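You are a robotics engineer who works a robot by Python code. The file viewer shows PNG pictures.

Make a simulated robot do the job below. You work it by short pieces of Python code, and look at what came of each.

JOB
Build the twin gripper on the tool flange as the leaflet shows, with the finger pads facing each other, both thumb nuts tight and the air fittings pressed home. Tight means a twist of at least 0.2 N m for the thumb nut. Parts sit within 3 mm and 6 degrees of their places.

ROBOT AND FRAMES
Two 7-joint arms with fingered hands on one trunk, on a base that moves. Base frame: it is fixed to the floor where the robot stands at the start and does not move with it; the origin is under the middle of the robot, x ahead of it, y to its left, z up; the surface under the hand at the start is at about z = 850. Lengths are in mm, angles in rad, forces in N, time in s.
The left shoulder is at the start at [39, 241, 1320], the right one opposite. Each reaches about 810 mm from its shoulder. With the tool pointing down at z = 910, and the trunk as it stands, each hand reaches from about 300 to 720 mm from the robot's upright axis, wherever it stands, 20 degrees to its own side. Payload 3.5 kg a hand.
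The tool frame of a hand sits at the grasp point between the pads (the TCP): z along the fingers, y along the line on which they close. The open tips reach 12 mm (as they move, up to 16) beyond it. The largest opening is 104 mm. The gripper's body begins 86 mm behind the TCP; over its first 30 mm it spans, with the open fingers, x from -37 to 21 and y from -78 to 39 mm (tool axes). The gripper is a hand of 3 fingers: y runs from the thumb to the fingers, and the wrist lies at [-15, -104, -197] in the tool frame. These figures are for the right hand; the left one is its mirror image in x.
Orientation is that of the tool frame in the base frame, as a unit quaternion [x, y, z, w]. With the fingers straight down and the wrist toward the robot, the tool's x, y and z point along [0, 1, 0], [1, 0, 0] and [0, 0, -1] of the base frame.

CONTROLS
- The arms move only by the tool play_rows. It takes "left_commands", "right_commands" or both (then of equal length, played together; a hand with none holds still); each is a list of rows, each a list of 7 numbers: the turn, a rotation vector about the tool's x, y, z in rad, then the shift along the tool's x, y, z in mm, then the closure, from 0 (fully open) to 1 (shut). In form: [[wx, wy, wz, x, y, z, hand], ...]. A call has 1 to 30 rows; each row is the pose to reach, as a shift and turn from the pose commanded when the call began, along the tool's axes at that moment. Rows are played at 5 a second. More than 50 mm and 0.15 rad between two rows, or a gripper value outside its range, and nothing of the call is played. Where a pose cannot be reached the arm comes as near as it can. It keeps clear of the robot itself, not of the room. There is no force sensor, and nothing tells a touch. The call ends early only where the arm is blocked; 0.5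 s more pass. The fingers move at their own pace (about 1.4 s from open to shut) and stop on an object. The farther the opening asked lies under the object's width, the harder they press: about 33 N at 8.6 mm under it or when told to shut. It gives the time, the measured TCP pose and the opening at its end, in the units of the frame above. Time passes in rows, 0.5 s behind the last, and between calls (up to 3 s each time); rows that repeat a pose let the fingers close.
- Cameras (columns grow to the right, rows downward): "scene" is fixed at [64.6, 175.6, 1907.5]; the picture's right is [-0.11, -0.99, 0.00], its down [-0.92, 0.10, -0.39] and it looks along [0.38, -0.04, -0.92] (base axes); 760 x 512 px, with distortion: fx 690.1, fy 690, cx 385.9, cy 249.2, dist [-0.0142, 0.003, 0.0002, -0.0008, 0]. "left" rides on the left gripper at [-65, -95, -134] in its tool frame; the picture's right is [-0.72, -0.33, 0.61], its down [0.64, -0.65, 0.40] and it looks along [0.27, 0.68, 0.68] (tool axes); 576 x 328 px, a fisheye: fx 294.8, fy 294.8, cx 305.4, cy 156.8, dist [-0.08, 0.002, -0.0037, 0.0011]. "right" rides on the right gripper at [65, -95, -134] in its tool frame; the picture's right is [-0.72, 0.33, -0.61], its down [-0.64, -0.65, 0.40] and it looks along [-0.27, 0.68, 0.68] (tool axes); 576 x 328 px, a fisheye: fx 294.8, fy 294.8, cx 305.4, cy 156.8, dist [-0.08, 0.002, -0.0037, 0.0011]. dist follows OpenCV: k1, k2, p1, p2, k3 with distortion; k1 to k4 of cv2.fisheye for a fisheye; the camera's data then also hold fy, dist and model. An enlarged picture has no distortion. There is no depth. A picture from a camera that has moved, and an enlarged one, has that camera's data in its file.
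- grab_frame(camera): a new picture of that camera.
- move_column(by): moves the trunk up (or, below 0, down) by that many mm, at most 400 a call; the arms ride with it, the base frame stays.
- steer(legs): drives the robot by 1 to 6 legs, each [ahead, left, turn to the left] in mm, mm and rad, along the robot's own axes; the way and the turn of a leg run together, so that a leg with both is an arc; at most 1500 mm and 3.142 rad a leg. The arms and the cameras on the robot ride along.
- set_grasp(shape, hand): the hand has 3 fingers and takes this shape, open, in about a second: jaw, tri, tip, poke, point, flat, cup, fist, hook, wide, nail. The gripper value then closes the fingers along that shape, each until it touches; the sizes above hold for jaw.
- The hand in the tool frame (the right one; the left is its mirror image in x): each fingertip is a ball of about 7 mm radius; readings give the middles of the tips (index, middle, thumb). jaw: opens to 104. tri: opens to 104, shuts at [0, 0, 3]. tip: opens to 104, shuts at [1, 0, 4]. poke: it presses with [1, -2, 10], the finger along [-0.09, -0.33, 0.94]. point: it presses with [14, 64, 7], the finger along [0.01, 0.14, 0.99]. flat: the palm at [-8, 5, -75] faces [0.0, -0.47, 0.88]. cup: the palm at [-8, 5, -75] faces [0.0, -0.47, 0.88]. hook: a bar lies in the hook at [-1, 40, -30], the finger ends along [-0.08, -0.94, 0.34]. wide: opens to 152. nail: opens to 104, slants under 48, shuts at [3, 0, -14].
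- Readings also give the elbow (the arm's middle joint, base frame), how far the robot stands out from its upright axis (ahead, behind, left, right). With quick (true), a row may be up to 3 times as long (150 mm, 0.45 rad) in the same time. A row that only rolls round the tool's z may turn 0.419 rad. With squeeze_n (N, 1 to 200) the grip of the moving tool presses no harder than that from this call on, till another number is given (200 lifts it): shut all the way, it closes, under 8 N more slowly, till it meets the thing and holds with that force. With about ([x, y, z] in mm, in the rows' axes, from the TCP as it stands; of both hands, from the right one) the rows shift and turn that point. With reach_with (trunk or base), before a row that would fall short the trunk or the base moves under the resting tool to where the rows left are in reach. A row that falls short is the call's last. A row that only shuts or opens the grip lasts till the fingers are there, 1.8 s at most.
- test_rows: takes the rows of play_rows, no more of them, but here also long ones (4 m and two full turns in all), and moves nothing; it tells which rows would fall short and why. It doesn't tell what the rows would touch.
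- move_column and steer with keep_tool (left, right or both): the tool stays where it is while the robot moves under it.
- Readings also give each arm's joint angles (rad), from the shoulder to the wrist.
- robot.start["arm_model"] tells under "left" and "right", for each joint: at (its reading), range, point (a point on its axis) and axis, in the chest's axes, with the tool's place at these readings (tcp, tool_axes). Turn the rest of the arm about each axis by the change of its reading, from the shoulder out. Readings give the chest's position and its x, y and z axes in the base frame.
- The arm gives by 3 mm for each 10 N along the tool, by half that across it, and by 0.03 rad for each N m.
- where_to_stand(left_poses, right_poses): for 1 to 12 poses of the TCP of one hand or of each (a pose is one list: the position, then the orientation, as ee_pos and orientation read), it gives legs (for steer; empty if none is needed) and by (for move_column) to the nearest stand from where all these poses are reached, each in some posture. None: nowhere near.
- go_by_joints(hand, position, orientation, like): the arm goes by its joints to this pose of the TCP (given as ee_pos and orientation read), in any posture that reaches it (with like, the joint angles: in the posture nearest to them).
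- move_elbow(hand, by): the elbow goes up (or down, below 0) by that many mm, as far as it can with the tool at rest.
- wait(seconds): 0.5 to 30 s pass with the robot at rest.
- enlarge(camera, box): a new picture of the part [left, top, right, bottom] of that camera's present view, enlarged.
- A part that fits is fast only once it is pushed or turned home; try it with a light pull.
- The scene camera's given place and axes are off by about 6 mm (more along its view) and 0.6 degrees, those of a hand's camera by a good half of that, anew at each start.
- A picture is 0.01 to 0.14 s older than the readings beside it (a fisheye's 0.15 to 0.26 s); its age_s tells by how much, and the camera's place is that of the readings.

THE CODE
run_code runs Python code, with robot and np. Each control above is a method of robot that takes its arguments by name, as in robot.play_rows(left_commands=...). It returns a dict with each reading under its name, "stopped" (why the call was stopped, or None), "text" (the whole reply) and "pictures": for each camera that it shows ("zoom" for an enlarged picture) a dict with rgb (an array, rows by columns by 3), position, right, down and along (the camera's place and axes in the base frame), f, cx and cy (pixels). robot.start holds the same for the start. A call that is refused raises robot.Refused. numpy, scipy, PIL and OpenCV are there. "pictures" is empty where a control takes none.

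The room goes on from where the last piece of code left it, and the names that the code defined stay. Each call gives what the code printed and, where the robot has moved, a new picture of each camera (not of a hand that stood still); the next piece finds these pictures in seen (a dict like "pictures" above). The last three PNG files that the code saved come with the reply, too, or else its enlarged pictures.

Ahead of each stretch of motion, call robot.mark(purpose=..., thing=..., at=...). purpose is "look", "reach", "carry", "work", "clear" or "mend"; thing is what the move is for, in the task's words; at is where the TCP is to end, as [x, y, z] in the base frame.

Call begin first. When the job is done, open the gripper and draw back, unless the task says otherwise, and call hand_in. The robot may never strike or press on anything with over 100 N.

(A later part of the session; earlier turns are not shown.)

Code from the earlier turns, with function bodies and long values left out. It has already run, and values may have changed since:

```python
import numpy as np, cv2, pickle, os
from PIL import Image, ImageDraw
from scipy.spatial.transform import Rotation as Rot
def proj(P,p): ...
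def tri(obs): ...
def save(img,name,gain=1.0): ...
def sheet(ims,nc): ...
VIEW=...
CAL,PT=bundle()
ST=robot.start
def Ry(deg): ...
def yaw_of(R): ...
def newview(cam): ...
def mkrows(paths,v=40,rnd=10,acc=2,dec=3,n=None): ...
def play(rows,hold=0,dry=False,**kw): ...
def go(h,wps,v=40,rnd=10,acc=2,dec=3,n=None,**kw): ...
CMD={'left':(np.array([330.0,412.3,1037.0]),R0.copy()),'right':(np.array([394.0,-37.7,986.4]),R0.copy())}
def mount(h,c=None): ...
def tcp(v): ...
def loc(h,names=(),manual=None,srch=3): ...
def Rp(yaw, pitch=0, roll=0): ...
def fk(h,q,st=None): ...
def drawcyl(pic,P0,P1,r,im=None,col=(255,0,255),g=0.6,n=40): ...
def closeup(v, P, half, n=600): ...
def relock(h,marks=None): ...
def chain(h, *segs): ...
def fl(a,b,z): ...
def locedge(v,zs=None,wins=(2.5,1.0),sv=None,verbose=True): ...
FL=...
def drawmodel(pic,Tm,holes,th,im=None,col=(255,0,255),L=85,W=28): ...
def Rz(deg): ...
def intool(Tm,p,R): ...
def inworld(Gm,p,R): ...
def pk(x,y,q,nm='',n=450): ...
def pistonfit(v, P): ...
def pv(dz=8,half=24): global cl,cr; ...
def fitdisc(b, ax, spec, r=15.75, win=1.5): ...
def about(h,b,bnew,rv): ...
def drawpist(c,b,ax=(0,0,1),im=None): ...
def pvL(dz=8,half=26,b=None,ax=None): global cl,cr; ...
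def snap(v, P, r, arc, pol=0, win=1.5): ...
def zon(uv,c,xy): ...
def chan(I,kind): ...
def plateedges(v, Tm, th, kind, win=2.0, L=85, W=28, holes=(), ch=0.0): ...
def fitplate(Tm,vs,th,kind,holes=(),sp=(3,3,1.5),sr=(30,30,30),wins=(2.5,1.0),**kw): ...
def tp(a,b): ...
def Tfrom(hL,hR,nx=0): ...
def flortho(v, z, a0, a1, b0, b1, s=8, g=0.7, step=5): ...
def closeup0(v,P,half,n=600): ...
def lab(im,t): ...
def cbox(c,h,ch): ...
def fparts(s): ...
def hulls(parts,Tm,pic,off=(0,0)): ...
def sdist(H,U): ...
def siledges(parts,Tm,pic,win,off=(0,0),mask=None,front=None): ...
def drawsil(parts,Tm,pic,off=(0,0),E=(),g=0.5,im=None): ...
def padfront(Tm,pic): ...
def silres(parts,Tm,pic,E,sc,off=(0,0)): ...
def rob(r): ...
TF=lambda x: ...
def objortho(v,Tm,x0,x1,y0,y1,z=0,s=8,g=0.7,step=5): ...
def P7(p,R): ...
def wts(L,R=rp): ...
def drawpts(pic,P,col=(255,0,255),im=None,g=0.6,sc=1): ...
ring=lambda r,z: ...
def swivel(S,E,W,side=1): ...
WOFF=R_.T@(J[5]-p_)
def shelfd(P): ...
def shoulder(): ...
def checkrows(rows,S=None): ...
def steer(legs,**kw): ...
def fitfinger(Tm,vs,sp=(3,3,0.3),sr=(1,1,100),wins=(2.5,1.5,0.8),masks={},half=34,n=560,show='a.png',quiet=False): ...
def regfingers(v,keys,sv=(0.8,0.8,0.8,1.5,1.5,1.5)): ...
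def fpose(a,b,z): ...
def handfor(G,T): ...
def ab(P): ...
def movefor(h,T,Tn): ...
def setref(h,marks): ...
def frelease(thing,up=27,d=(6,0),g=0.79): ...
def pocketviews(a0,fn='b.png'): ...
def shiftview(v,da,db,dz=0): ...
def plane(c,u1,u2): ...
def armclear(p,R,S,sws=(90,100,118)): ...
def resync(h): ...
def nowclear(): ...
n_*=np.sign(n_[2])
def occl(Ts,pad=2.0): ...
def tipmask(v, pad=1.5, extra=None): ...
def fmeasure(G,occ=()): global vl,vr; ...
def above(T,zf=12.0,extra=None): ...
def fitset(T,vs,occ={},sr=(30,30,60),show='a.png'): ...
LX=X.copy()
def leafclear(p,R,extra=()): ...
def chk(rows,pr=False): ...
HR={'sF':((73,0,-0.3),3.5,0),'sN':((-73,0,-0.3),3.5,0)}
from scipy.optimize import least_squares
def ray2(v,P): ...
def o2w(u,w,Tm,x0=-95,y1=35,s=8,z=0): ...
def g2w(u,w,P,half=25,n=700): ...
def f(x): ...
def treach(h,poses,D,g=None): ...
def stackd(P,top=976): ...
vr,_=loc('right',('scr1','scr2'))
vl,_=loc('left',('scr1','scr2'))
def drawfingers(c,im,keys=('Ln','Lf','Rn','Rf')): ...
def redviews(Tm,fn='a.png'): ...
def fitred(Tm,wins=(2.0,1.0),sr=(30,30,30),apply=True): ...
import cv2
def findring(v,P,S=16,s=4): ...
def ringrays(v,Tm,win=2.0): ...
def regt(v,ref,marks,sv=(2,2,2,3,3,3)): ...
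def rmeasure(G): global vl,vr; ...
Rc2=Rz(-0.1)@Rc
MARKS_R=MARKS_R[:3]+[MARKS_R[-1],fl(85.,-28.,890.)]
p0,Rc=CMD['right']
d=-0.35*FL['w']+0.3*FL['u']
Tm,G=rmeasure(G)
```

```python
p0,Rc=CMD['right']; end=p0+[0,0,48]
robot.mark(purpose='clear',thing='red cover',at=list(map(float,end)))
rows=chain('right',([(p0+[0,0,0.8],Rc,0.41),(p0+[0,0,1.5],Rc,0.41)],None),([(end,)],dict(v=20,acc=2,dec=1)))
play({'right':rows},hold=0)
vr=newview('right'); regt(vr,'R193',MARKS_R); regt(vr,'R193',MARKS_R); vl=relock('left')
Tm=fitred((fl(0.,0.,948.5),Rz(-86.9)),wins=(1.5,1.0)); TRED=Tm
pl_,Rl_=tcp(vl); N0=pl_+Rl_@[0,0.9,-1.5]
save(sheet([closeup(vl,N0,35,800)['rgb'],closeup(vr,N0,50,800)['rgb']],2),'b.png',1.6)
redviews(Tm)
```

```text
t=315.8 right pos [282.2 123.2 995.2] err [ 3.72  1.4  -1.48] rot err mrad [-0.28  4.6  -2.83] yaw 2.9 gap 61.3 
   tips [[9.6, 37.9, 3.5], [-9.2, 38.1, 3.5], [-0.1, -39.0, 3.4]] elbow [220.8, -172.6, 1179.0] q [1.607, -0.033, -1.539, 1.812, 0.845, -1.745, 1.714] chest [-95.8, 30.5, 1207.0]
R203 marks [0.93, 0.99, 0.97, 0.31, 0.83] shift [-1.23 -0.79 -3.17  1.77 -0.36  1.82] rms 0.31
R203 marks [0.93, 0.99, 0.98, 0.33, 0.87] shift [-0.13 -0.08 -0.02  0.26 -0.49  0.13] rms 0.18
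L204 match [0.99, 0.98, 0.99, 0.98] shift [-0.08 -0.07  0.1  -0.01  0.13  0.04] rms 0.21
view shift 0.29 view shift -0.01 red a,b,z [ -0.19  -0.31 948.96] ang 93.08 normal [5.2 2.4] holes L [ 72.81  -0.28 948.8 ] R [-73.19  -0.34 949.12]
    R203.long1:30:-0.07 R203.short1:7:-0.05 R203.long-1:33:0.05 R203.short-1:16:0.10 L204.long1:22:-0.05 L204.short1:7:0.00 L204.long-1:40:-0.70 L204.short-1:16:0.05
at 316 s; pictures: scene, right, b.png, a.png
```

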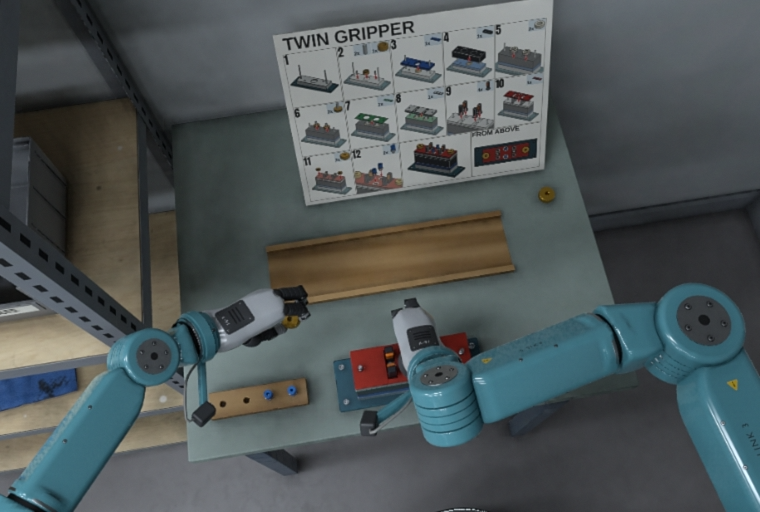

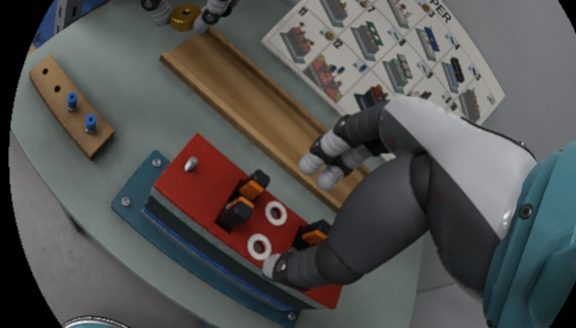

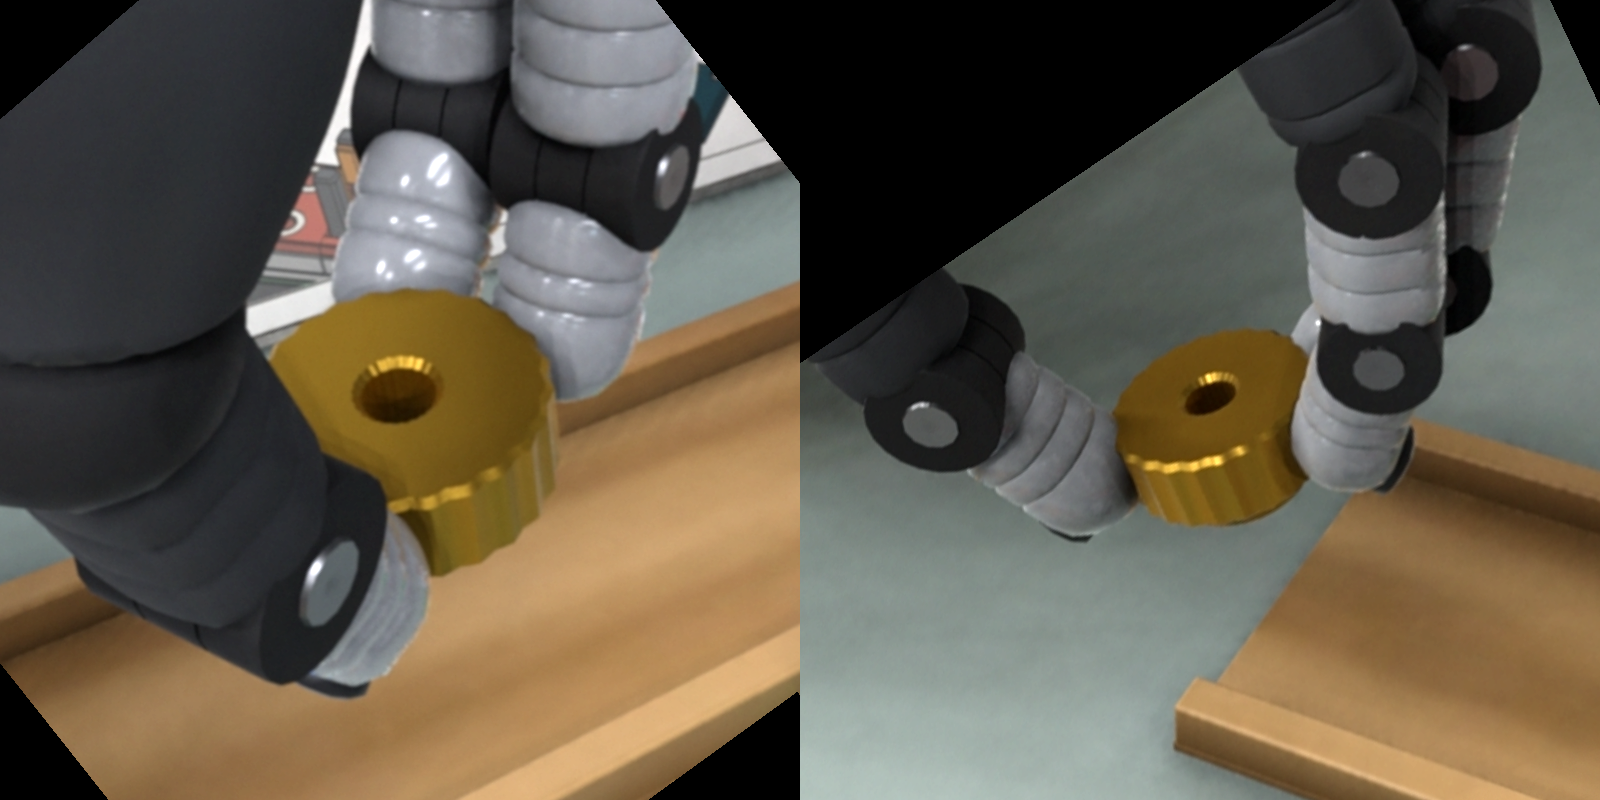

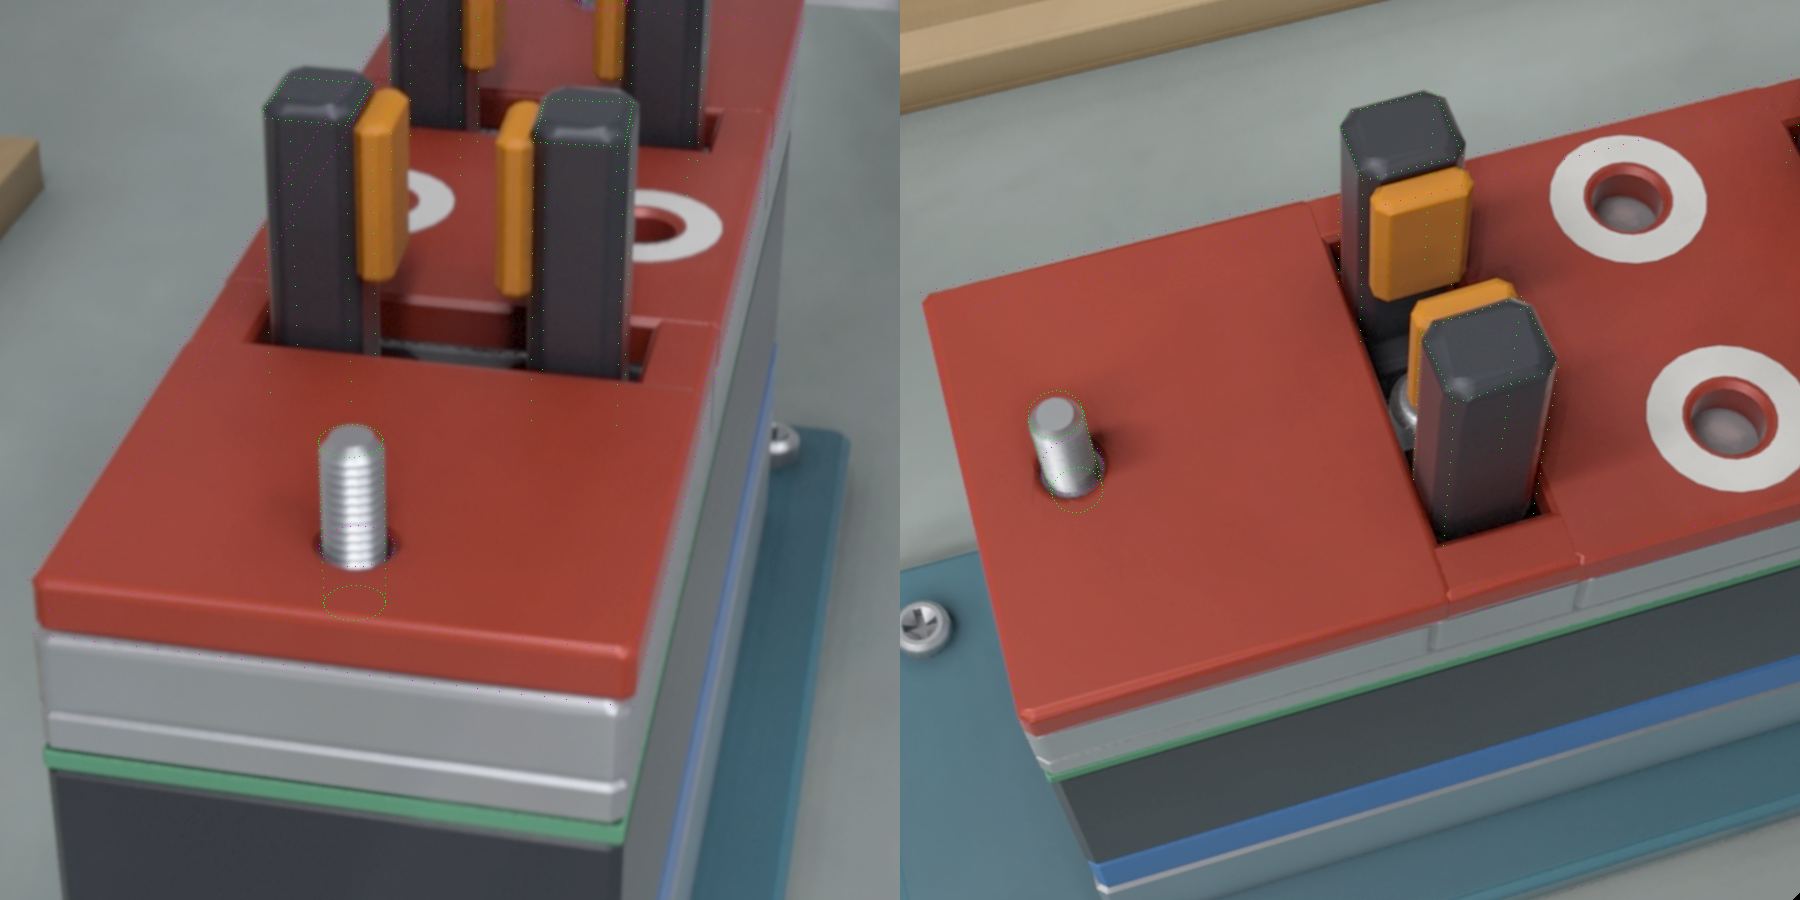

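```python
from scipy.spatial import ConvexHull
NS=[12.8,10.0]
def nutcont(c,u0):
    im=cv2.GaussianBlur(c['rgb'].astype(np.float32),(0,0),1.5); Rr,Gg,Bb=im[...,0]+1,im[...,1],im[...,2]
    m=((Gg-Bb)/(Gg+1)>0.55)&(Gg/Rr>0.62)&(Gg/Rr<0.95)&(Rr>14)
    m=cv2.morphologyEx(m.astype(np.uint8),cv2.MORPH_CLOSE,np.ones((7,7),np.uint8))
    cs,_=cv2.findContours(m,cv2.RETR_EXTERNAL,cv2.CHAIN_APPROX_NONE)
    cs=[k[:,0].astype(float) for k in cs if len(k)>80]
    return np.concatenate(cs)[::3] if cs else np.zeros((0,2))
def nuthull(top,ax,c,r,h,ch=0.7):
    a=np.cross(ax,[1,0.1,0]); a/=np.linalg.norm(a); b=np.cross(ax,a); t=np.linspace(0,2*np.pi,72,endpoint=False); C_=np.cos(t)[:,None]*a+np.sin(t)[:,None]*b
    U=proj(np.concatenate([top-ax*z+rr*C_ for z,rr in ((0,r-ch),(ch,r),(h-ch,r),(h,r-ch))]),c); return ConvexHull(U).equations
def fitnut(top,ax,vs,holes={},shape=False,sp=3,sa=0.1,half=24,n=600,fn='a.png',sz=None,quiet=False):
    top=np.array(top,float); ax=np.array(ax,float); C_={v:closeup(v,top-4*ax,half,n) for v in vs}; K={v:nutcont(C_[v],None) for v in vs}; s=n/2/half
    a=np.cross(ax,[0,1,0.]); a/=np.linalg.norm(a); b=np.cross(ax,a); x=np.r_[np.zeros(5),NS]
    def un(x): A_=ax+x[3]*a+x[4]*b; return top+x[:3],A_/np.linalg.norm(A_)
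    def dist(x,v,U): E_=nuthull(*un(x),C_[v],x[5],x[6]); return (U@E_[:,:2].T+E_[:,2]).max(1)/s
    for w in (3,1.5,0.7,0.5):
        S_={v:K[v][np.abs(dist(x,v,K[v]))<w] if len(K[v]) else K[v] for v in vs}
        def f(x):
            r=[0.35*rob(dist(x,v,S_[v])/(0.25*max(1,w))) for v in vs if len(S_[v])]
            r+=[np.cross(un(x)[0]-0.3*ax-pos,d)/0.12 for pos,d in holes.values()]
            return np.r_[np.concatenate(r),x[:3]/[sp,sp,sz or sp],x[3:5]/sa,(x[5:]-NS)/(2 if shape else 0.02)]
        q=least_squares(f,x,x_scale=[1,1,1,.05,.05,1,1],max_nfev=30); x=q.x
    T,A_=un(x)
    if not quiet: print('nut top',T,'a,b',ab(T)[:2],'axis',(A_*1000).round(),'r,h',x[5:],'n',[len(S_[v]) for v in vs],'sd',np.sqrt(np.diag(np.linalg.inv(q.jac.T@q.jac)))[:5].round(3))
    ims=[]
    for v in vs:
        im=drawcyl(C_[v],T,T-A_*x[6],x[5],n=90); im=drawcyl(C_[v],T,T,3.8,im); im=Image.fromarray(im); d=ImageDraw.Draw(im)
        for u in S_[v]: d.point([tuple(u)],fill=(0,255,0))
        ims.append(np.array(im))
    if fn: save(sheet(ims,max(2,len(ims))),fn)
    return T,A_,x[5:]
cl,cr=closeup(vl,N0,35,800),closeup(vr,N0,50,800)
X,res=tri([((398,389),cl),((411,393),cr)]); print(X,res,Rl_.T@(X-pl_))
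T,A_,sh=fitnut(X+0.3*-Rl_[:,2],-Rl_[:,2],[vl,vr],shape=True,sa=0.2); print(Rl_.T@(T-pl_),Rl_.T@A_)
save(closeup(vl,PT['nutR']-[0,0,7],25,600)['rgb'],'b.png',2.2)
```

```text
[351.04 286.62 987.67] [0.1 0.1] [ 0.88  2.28 -1.3 ]
nut top [350.6  286.84 987.82] a,b [161.11  77.03] axis [-200.  266.  943.] r,h [12.86 10.79] n [221, 238] sd [0.22 0.17 0.22 0.03 0.02]
[ 0.61  1.95 -1.6 ] [-0.04  0.05 -1.  ]
at 316 s; pictures: a.png, b.png
```

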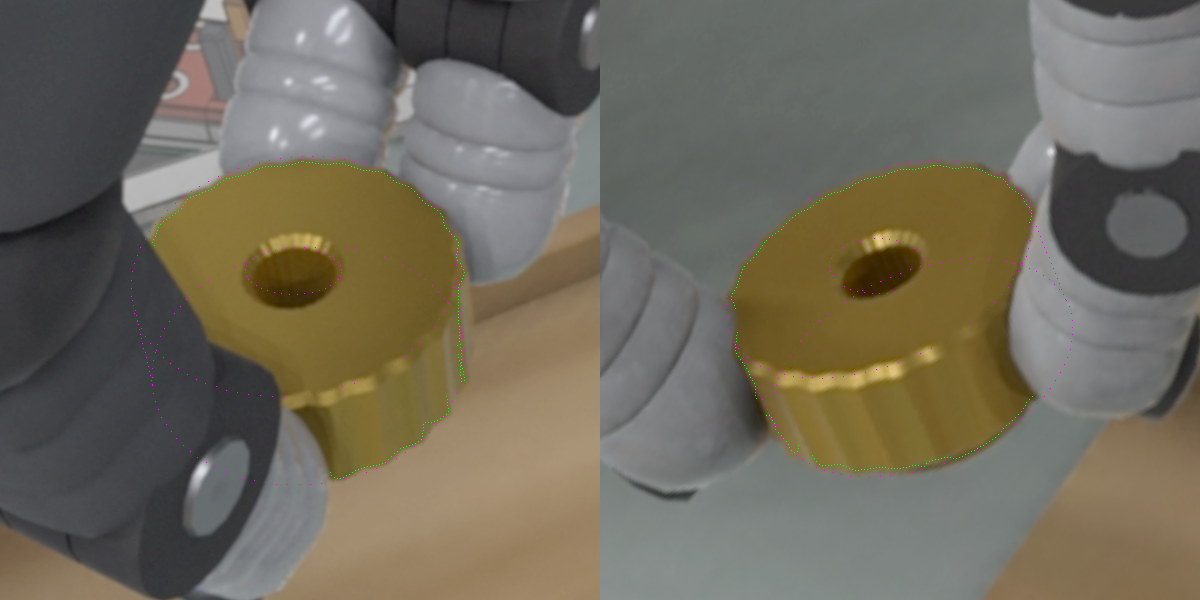

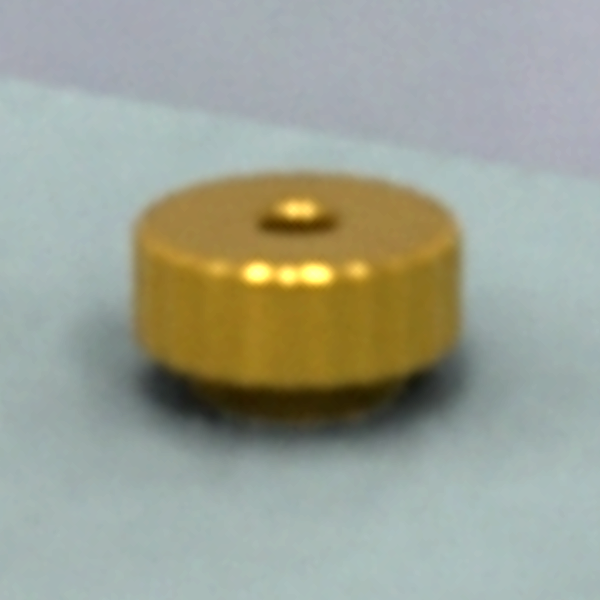

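```python
NS[:]=[12.9,10.6]
GN=(Rl_.T@(T-pl_),Rl_.T@A_)
print(PT['leafL'],PT['leafR'],LX,n_)
NR=PT['nutR']; print('nut to leaflet plane',(NR-LX)@n_)
z=robot.enlarge(camera='scene',box=[505,150,595,210]); zz=z['pictures']['zoom']
S_=VIEW['S'] if 'S' in VIEW else None
print(S_.keys() if S_ else None)
save(zz['rgb'],'b.png',1.5)
for yaw in (-30,-15,0,10,25):
    for pit in (0,3,6):
        R=Rp(yaw,pit); p=np.r_[NR[:2],863.]; W=p+R@(WOFF*[-1,1,1]); Sr=fk('right',ST['right_joint angles'])[2][1]
        F_=np.array([[sx*18,y,z_] for sx in (-1,1) for y,z_ in ((35,8),(45,-10),(55,-35),(55,-60))])
        print(yaw,pit,round(np.linalg.norm(W-Sr)),(((p+F_@R.T)-LX)@n_).min().round())
```

```text
[591.7  262.78 854.99] [ 616.21 -157.55  853.64] [ 745.69  271.17 1110.35] [-0.85 -0.05  0.52]
nut to leaflet plane 50.06176146131873
dict_keys(['cam', 'pos', 'R', 'tiles', 'base', 'e'])
-30 0 569 12.0
-30 3 563 13.0
-30 6 558 14.0
-15 0 559 12.0
-15 3 551 13.0
-15 6 544 14.0
0 0 556 15.0
0 3 548 15.0
0 6 540 16.0
10 0 559 14.0
10 3 551 15.0
10 6 543 15.0
25 0 570 12.0
25 3 562 13.0
25 6 556 14.0
at 316 s; pictures: b.png
```

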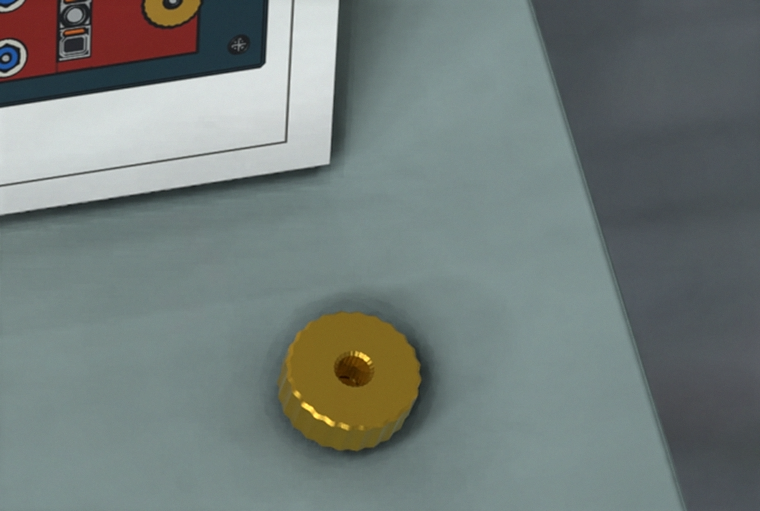

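```python
def align(a,b):
    a=a/np.linalg.norm(a); b=np.array(b,float); v=np.cross(a,b); s=np.linalg.norm(v)
    return Rot.from_rotvec(v/s*np.arctan2(s,a@b)).as_matrix() if s>1e-9 else np.eye(3)
def nutpose(G,yaw,top):
    R=Ry(yaw); R=align(R@G[1],[0,0,1.])@R; return np.array(top)-R@G[0],R
GN=(GN[0],np.array([-0.03,0.05,-1])/np.linalg.norm([-0.03,0.05,-1]))
pL,RL_=nutpose(GN,40,fl(73.,0.,982.)); pL=pL-[3.5,0,-1.5]
Lw=[(np.array([335.,270,1002]),Rp(-35,15)),(np.array([290.,215,1004]),Rp(22,4)),(pL+[0,0,12],RL_),(pL,RL_)]
Rw=[(np.array([325.,70,1006]),Ry(3),0.5),(np.array([510.,-120,945]),Ry(5),0.62),(np.array([557.,-149,908]),Ry(5),0.62),(np.array([559.5,-150,892]),Ry(5),0.62)]
rw=mkrows({'left':Lw,'right':Rw},v=40,rnd=14,dec=3); print(chk(rw['left']))
for (a,Ra,_),(b,Rb,_) in zip(rw['left'],rw['right']):
    A_=a+np.array([[-75,-95,-134],[0,-50,-130],[0,0,0],[0,-104,-197]])@Ra.T; B_=b+np.array([[75,-95,-134],[0,-50,-130],[0,30,-40],[0,-104,-197]])@Rb.T
    print(a.round(),round(yaw_of(Ra)) if False else '',b.round(),np.linalg.norm(A_[:,None]-B_[None],axis=2).min().round())
r=play(rw,dry=True)
```

```text
(17, np.float64(252.0), np.float64(390.0), np.float64(41.0), np.float64(272.0))
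[345. 287. 989.]  [283. 116. 998.] 179.0
[343. 283. 992.]  [ 298.  100. 1001.] 183.0
[340. 278. 996.]  [ 317.   79. 1004.] 180.0
[ 337.  273. 1000.]  [ 337.   58. 1002.] 179.0
[ 333.  267. 1002.]  [357.  37. 995.] 181.0
[ 327.  261. 1002.]  [377.  17. 989.] 186.0
[ 322.  254. 1003.]  [397.  -4. 982.] 193.0
[ 316.  247. 1003.]  [417. -24. 976.] 202.0
[ 310.  240. 1003.]  [437. -45. 969.] 212.0
[ 305.  233. 1003.]  [457. -65. 963.] 222.0
[ 299.  226. 1004.]  [477. -86. 956.] 233.0
[ 294.  220. 1004.]  [ 496. -106.  949.] 244.0
[ 288.  212. 1002.]  [ 517. -124.  939.] 255.0
[281. 203. 999.]  [ 537. -137.  923.] 268.0
[276. 196. 994.]  [ 552. -146.  908.] 277.0
[274. 194. 986.]  [ 558. -149.  896.] 280.0
[274. 193. 982.]  [ 559. -150.  892.] 281.0
17 rows: every row is in reach
at 316 s; pictures: scene
```

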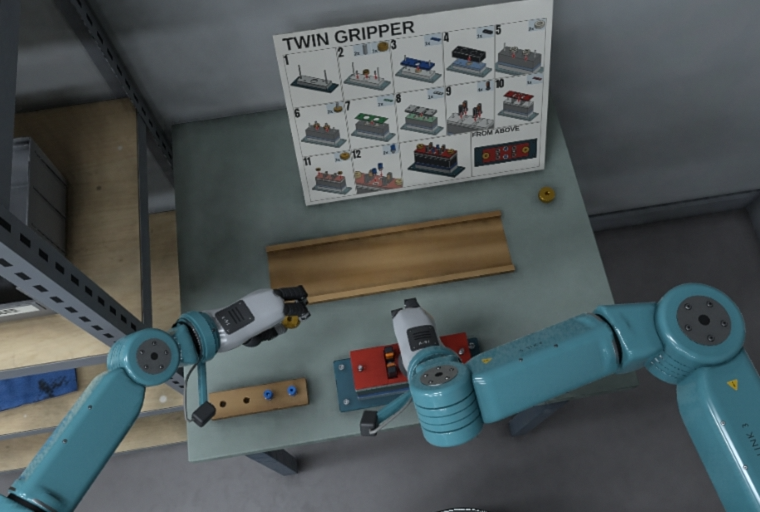

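```python
robot.mark(purpose='carry',thing='first thumb nut (right hand reaches for the second)',at=[278.4,194.7,975.0])
r=play(rw,hold=1); nowclear()
vr=newview('right'); p,R=tcp(vr); print(p)
T2_,A2,_=fitnut(np.r_[NR[:2],864.],[0,0,1.],[vr],sp=4,sz=1.5,sa=0.005,fn='a.png'); print(R.T@(T2_-p))
vl,_=loc('left',()); locedge(vl,(951,957)); pl_,Rl_=tcp(vl)
T,A_,_=fitnut(pl_+Rl_@GN[0],Rl_@GN[1],[vl],sp=0.7,sa=0.02,fn='b.png'); print(Rl_.T@(T-pl_),Rl_.T@A_)
```

```text
t=319.9 left pos [278.3 192.8 980.6] err [ 4.36 -0.19 -1.22] rot err mrad [ 4.14 -3.87  0.96] yaw 40.0 gap 22.6 
   tips [[-8.7, 18.2, 4.5], [9.5, 19.6, 4.2], [-1.5, -15.7, 1.7]] elbow [193.6, 399.9, 1254.6] q [1.909, 0.538, -1.927, 2.306, 1.082, -1.801, 2.468] chest [-95.7, 29.4, 1210.2]
t=319.9 right pos [ 562.5 -149.1  891.5] err [ 3.   0.9 -0.5] rot err mrad [ 2.83  0.12 -6.63] yaw 5.0 gap 38.7 
   tips [[7.8, 26.5, 3.5], [-9.1, 26.7, 3.5], [-0.7, -27.6, 3.0]] elbow [210.0, -284.1, 1138.4] q [1.457, 0.344, -1.515, 0.862, 1.065, -0.84, 0.6] chest [-95.7, 29.4, 1210.2]
swivel 106 clear (np.float64(288.6071325053578), array([133.]))
[ 563.55 -150.72  892.84]
nut top [ 562.4  -149.05  867.16] a,b [-285.6   264.94] axis [  -1.    1. 1000.] r,h [12.91 10.6 ] n [285] sd [0.4  0.23 0.64 0.01 0.01]
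[ 1.82 -0.93 25.69]
L206 e [ 0.44 -0.46 -2.28 -1.14  0.21  1.54] tcp [277.49 192.27 979.23] tcp-cmd [ 3.54 -0.72 -2.6 ] rot [ 2.92 -1.08  0.73]
     long1:4:0.25 short1:2:-0.26 long-1:11:-0.01 short-1:4:0.12 stud1:10:-0.10 stud1:10:0.05 stud-1:10:-0.03 stud-1:10:0.01
nut top [278.94 193.93 980.72] a,b [72.22  0.45] axis [  -5.    5. 1000.] r,h [12.9 10.6] n [178] sd [0.26 0.45 0.48 0.02 0.02]
[ 0.3   2.26 -1.38] [-0.02  0.05 -1.  ]
at 320 s; pictures: scene, right, left, a.png, b.png
```

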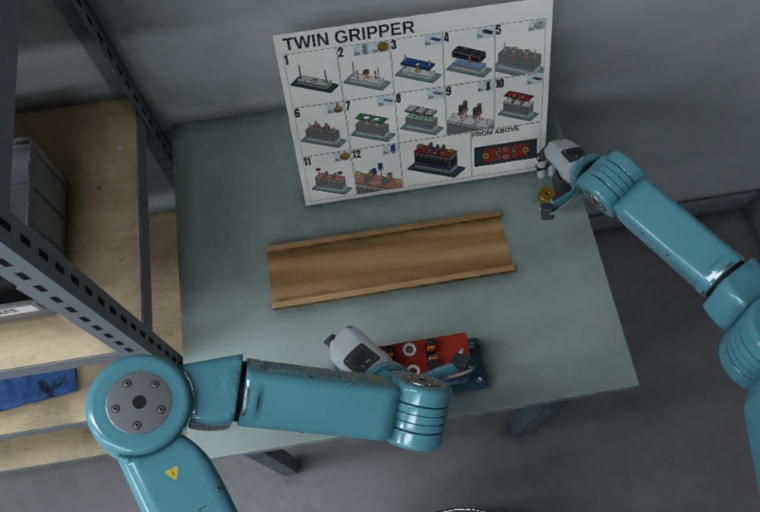

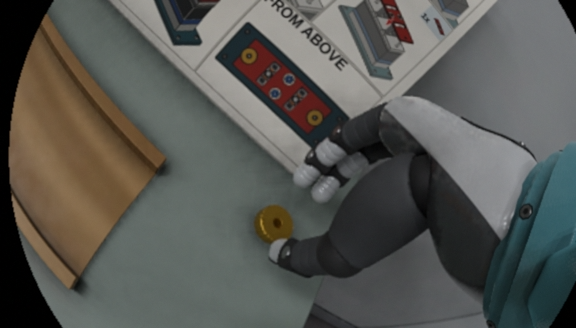

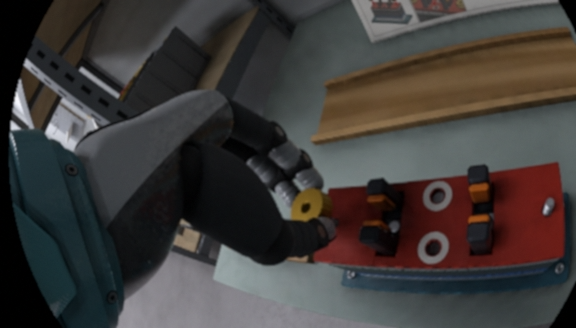

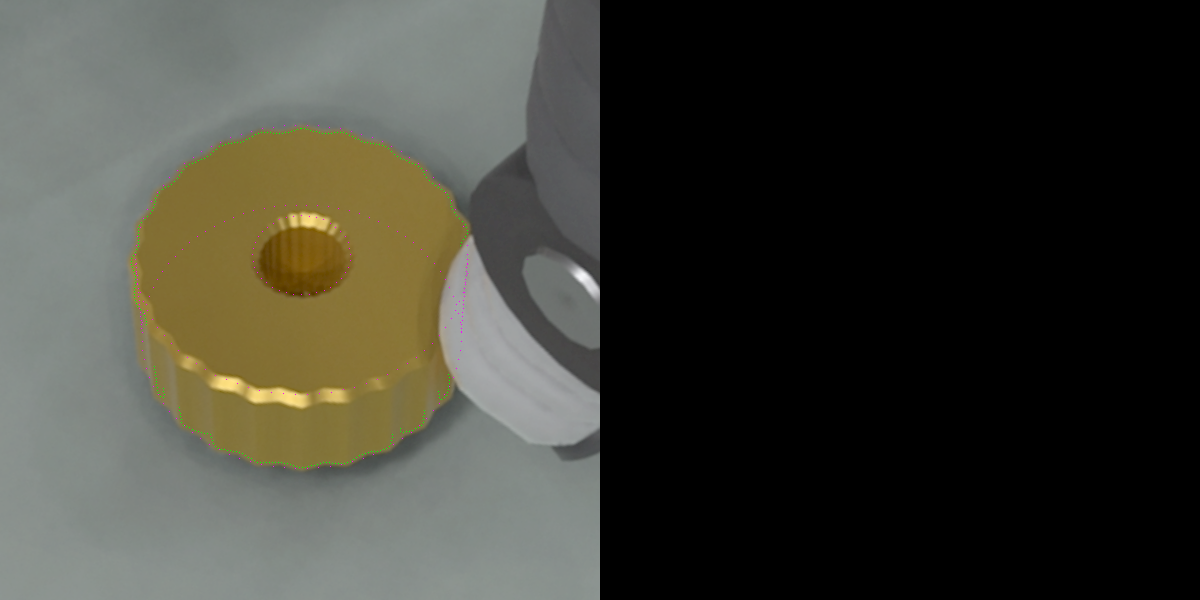

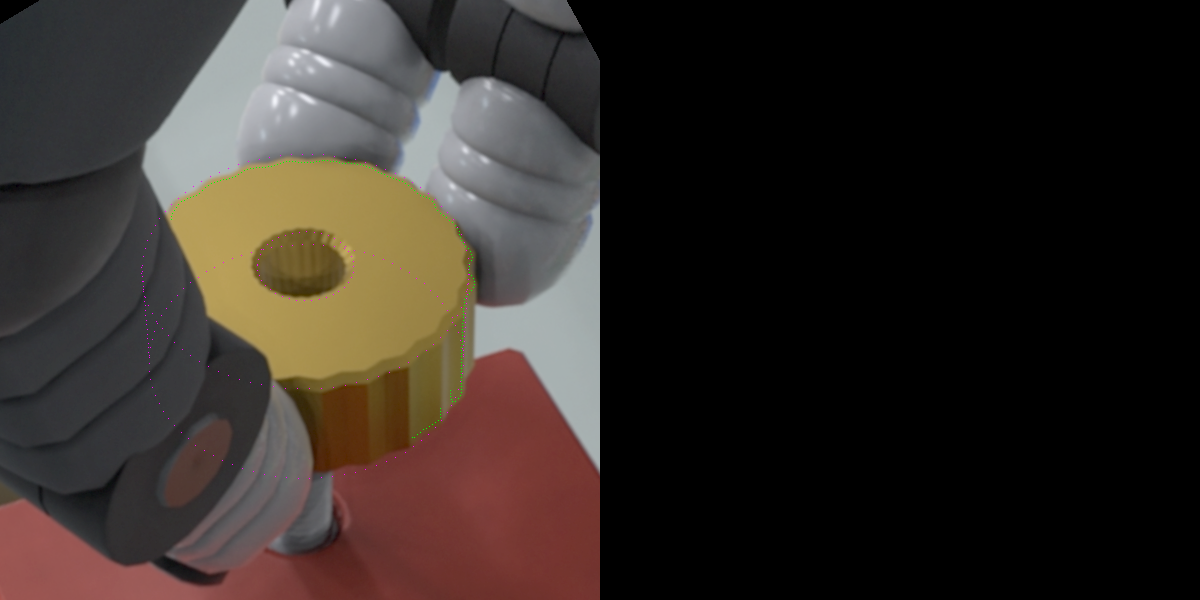

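```python
robot.mark(purpose='reach',thing='second thumb nut',at=[562.0,-149.0,863.0])
pr,Rr=CMD['right']; pg=pr+Rr@[1.8,-2.4,26.9]
go('right',[(pg+[0,0,12],Rr,0.62),(pg,Rr,0.62)],v=10,rnd=3,dec=2,hold=1)
vr=newview('right'); p,R=tcp(vr)
T2_,A2,_=fitnut(p+R@[0,1.5,-1.2],[0,0,1.],[vr],sp=2,sz=1.0,sa=0.005,fn='a.png'); print(R.T@(T2_-p),p)
```

```text
t=321.3 right pos [ 561.8 -148.1  865.6] err [4.85 0.32 0.5 ] rot err mrad [ 2.83  0.12 -3.8 ] yaw 5.0 gap 38.7 
   tips [[7.8, 26.5, 3.5], [-9.1, 26.7, 3.5], [-0.7, -27.6, 3.0]] elbow [206.7, -279.4, 1123.1] q [1.41, 0.318, -1.515, 0.812, 1.044, -0.791, 0.595] chest [-95.4, 29.4, 1210.1]
nut top [ 560.95 -148.32  866.43] a,b [-284.79  263.54] axis [  -0.    0. 1000.] r,h [12.9 10.6] n [310] sd [0.35 0.22 0.48 0.01 0.01]
[ 1.1   0.08 -1.73] [ 560.95 -149.43  864.71]
at 321 s; pictures: scene, right, a.png
```

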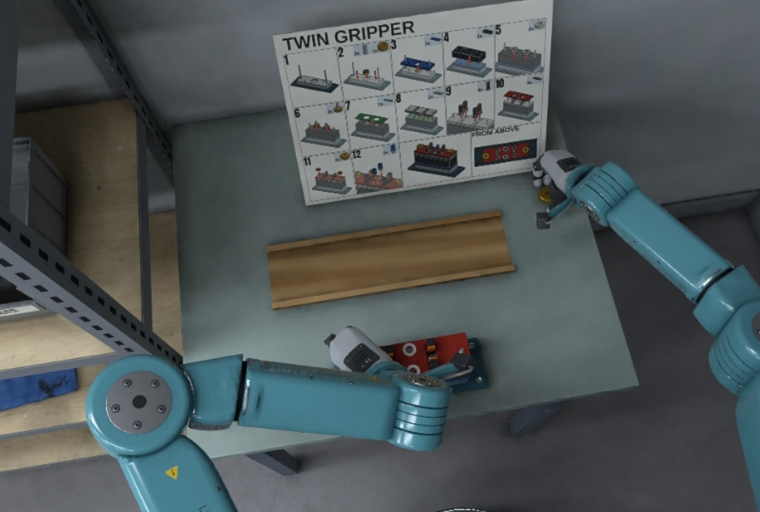

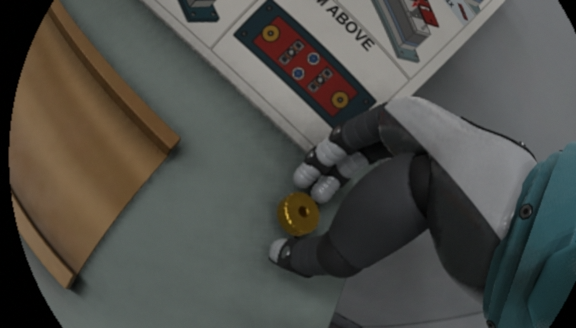

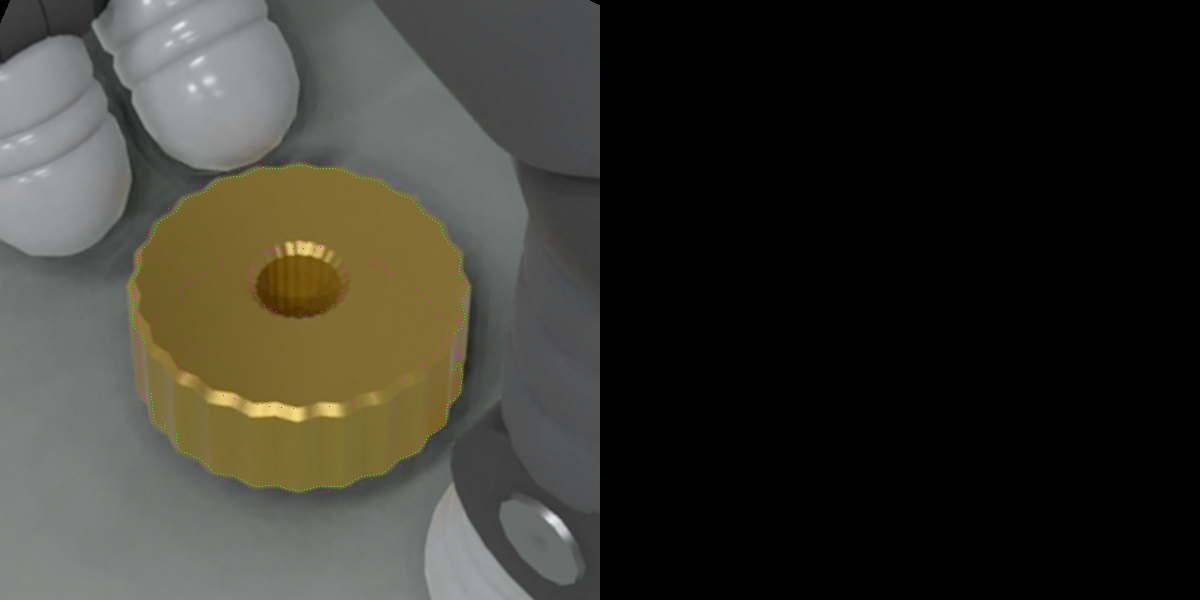

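```python
Rv=Rp(80,22); cam=fl(-275.,0.,1072.); pv_=cam-Rv@mount('right')[0]-[4,0.5,-1.5]; print(pv_)
pr,Rr=CMD['right']
play({'right':[(pr,Rr,0.70),(pr,Rr,0.86)]},squeeze_n=8)
print(ST['right_finger_gap'])
assert 19<ST['right_finger_gap']<28
robot.mark(purpose='carry',thing='second thumb nut',at=list(map(float,pv_)))
rw=mkrows({'right':[(pr+[-1,0,16],Rr),(np.array([520.,-135,925]),Rp(18,5)),(pv_,Rv)]},v=40,rnd=10)
r=play(rw,hold=1)
vr,_=loc('right',('scr3','scr4')); locedge(vr,(951,957))
vl,_=loc('left',()); locedge(vl,(951,957)); pl_,Rl_=tcp(vl)
save(sheet([closeup(vl,fl(73.,0,968.),40,800)['rgb'],closeup(vr,fl(73.,0,968.),50,800)['rgb']],2),'a.png',1.3)
```

```text
[387.25 -24.26 983.21]
t=323.3 right pos [ 561.8 -148.2  865.5] err [4.85 0.22 0.4 ] rot err mrad [ 2.83  0.12 -6.63] yaw 5.0 gap 24.2 
   tips [[7.9, 18.1, 4.3], [-9.6, 18.2, 3.5], [-0.5, -19.4, 3.0]] elbow [206.7, -279.4, 1123.1] q [1.41, 0.318, -1.515, 0.812, 1.044, -0.789, 0.597] chest [-95.4, 29.4, 1210.1]
24.2
t=326.4 right pos [390.3 -23.4 981.5] err [ 3.05  0.86 -1.71] rot err mrad [ 1.67 -1.09  0.99] yaw 80.0 gap 19.0 
   tips [[9.3, 15.4, 4.5], [-9.1, 17.8, 4.3], [0.2, -17.7, 2.5]] elbow [162.6, -375.4, 1118.2] q [1.306, 0.658, -1.244, 1.522, 1.974, -0.827, -0.867] chest [-96.9, 29.0, 1208.4]
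R208 e [ 1.08  0.29 -0.41  1.12 -4.27  1.42] tcp [392.03 -22.65 981.32] tcp-cmd [ 4.78  1.61 -1.89] rot [-1.39 -6.95  3.4 ]
     long1:7:-0.03 short1:1:0.29 long-1:7:-0.33 short-1:10:-0.02 stud1:8:-0.65 stud1:10:0.20 stud-1:10:0.04
L209 e [ 0.65 -0.6  -2.54 -0.82  2.54  1.12] tcp [277.85 191.75 978.41] tcp-cmd [ 3.91 -1.23 -3.41] rot [ 3.36  1.62 -0.28]
     long1:4:0.32 short1:2:-0.18 long-1:11:0.08 short-1:4:0.18 stud1:10:0.01 stud1:7:-0.48 stud-1:10:-0.01 stud-1:10:-0.03
at 326 s; pictures: scene, right, a.png
```

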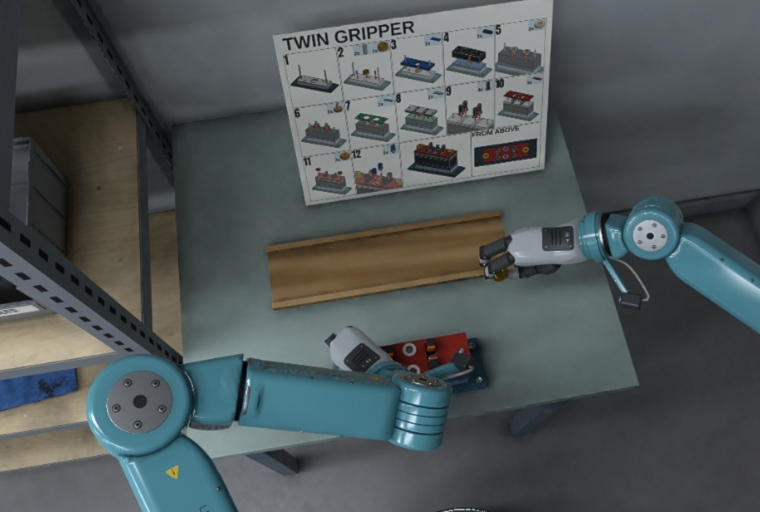

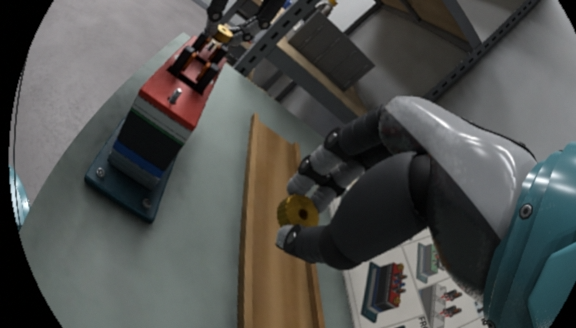

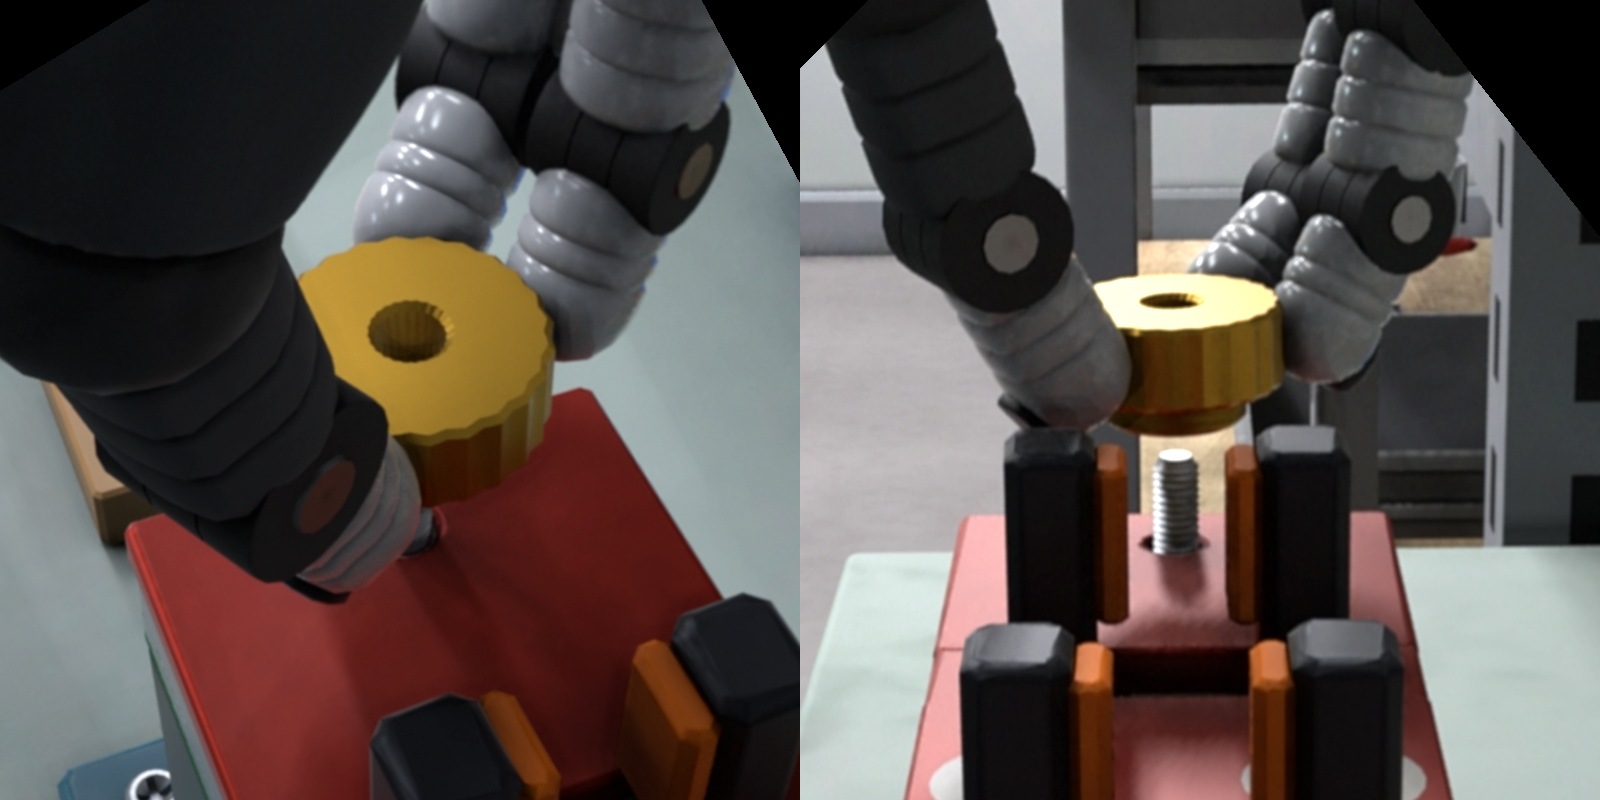

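```python
locedge(vr,(951,957),wins=(5,2.5,1.0))
ims=[]
for v,P,hf in ((vr,fl(73.,0,962.),25),(vr,fl(-73.,0,955.),25),(vl,fl(73.,0,962.),25),(vl,fl(-73.,0,955.),25)):
    c=closeup(v,P,hf,480); im=drawmodel(c,TRED,HR,6); a_=np.sign(ab(P)[0])*73
    im=drawcyl(c,fl(a_,0,960.),fl(a_,0,948.6),2.92,im,(0,255,0)); ims.append(drawfingers(c,im))
save(sheet(ims,4),'a.png')
p,R=tcp(vr); T2_,A2,_=fitnut(p+R@[0,1.5,-1.2],-R[:,2],[vr],sp=1.5,sa=0.1,fn='b.png'); print(R.T@(T2_-p),R.T@A2)
```

```text
R208 e [ 1.15  0.3  -0.41  1.07 -4.14  1.52] tcp [392.07 -22.63 981.29] tcp-cmd [ 4.82  1.63 -1.92] rot [-1.44 -6.81  3.49]
     long1:7:-0.04 short1:1:0.21 long-1:7:-0.35 short-1:10:-0.01 stud1:8:-0.76 stud1:10:0.24 stud-1:10:0.07 stud-1:5:-0.93
nut top [392.01 -22.34 981.22] a,b [-149.86  101.65] axis [-111. -349.  930.] r,h [12.9 10.6] n [216] sd [0.52 0.91 0.67 0.03 0.03]
[0.11 0.23 0.17] [ 0.04  0.01 -1.  ]
at 326 s; pictures: a.png, b.png
```

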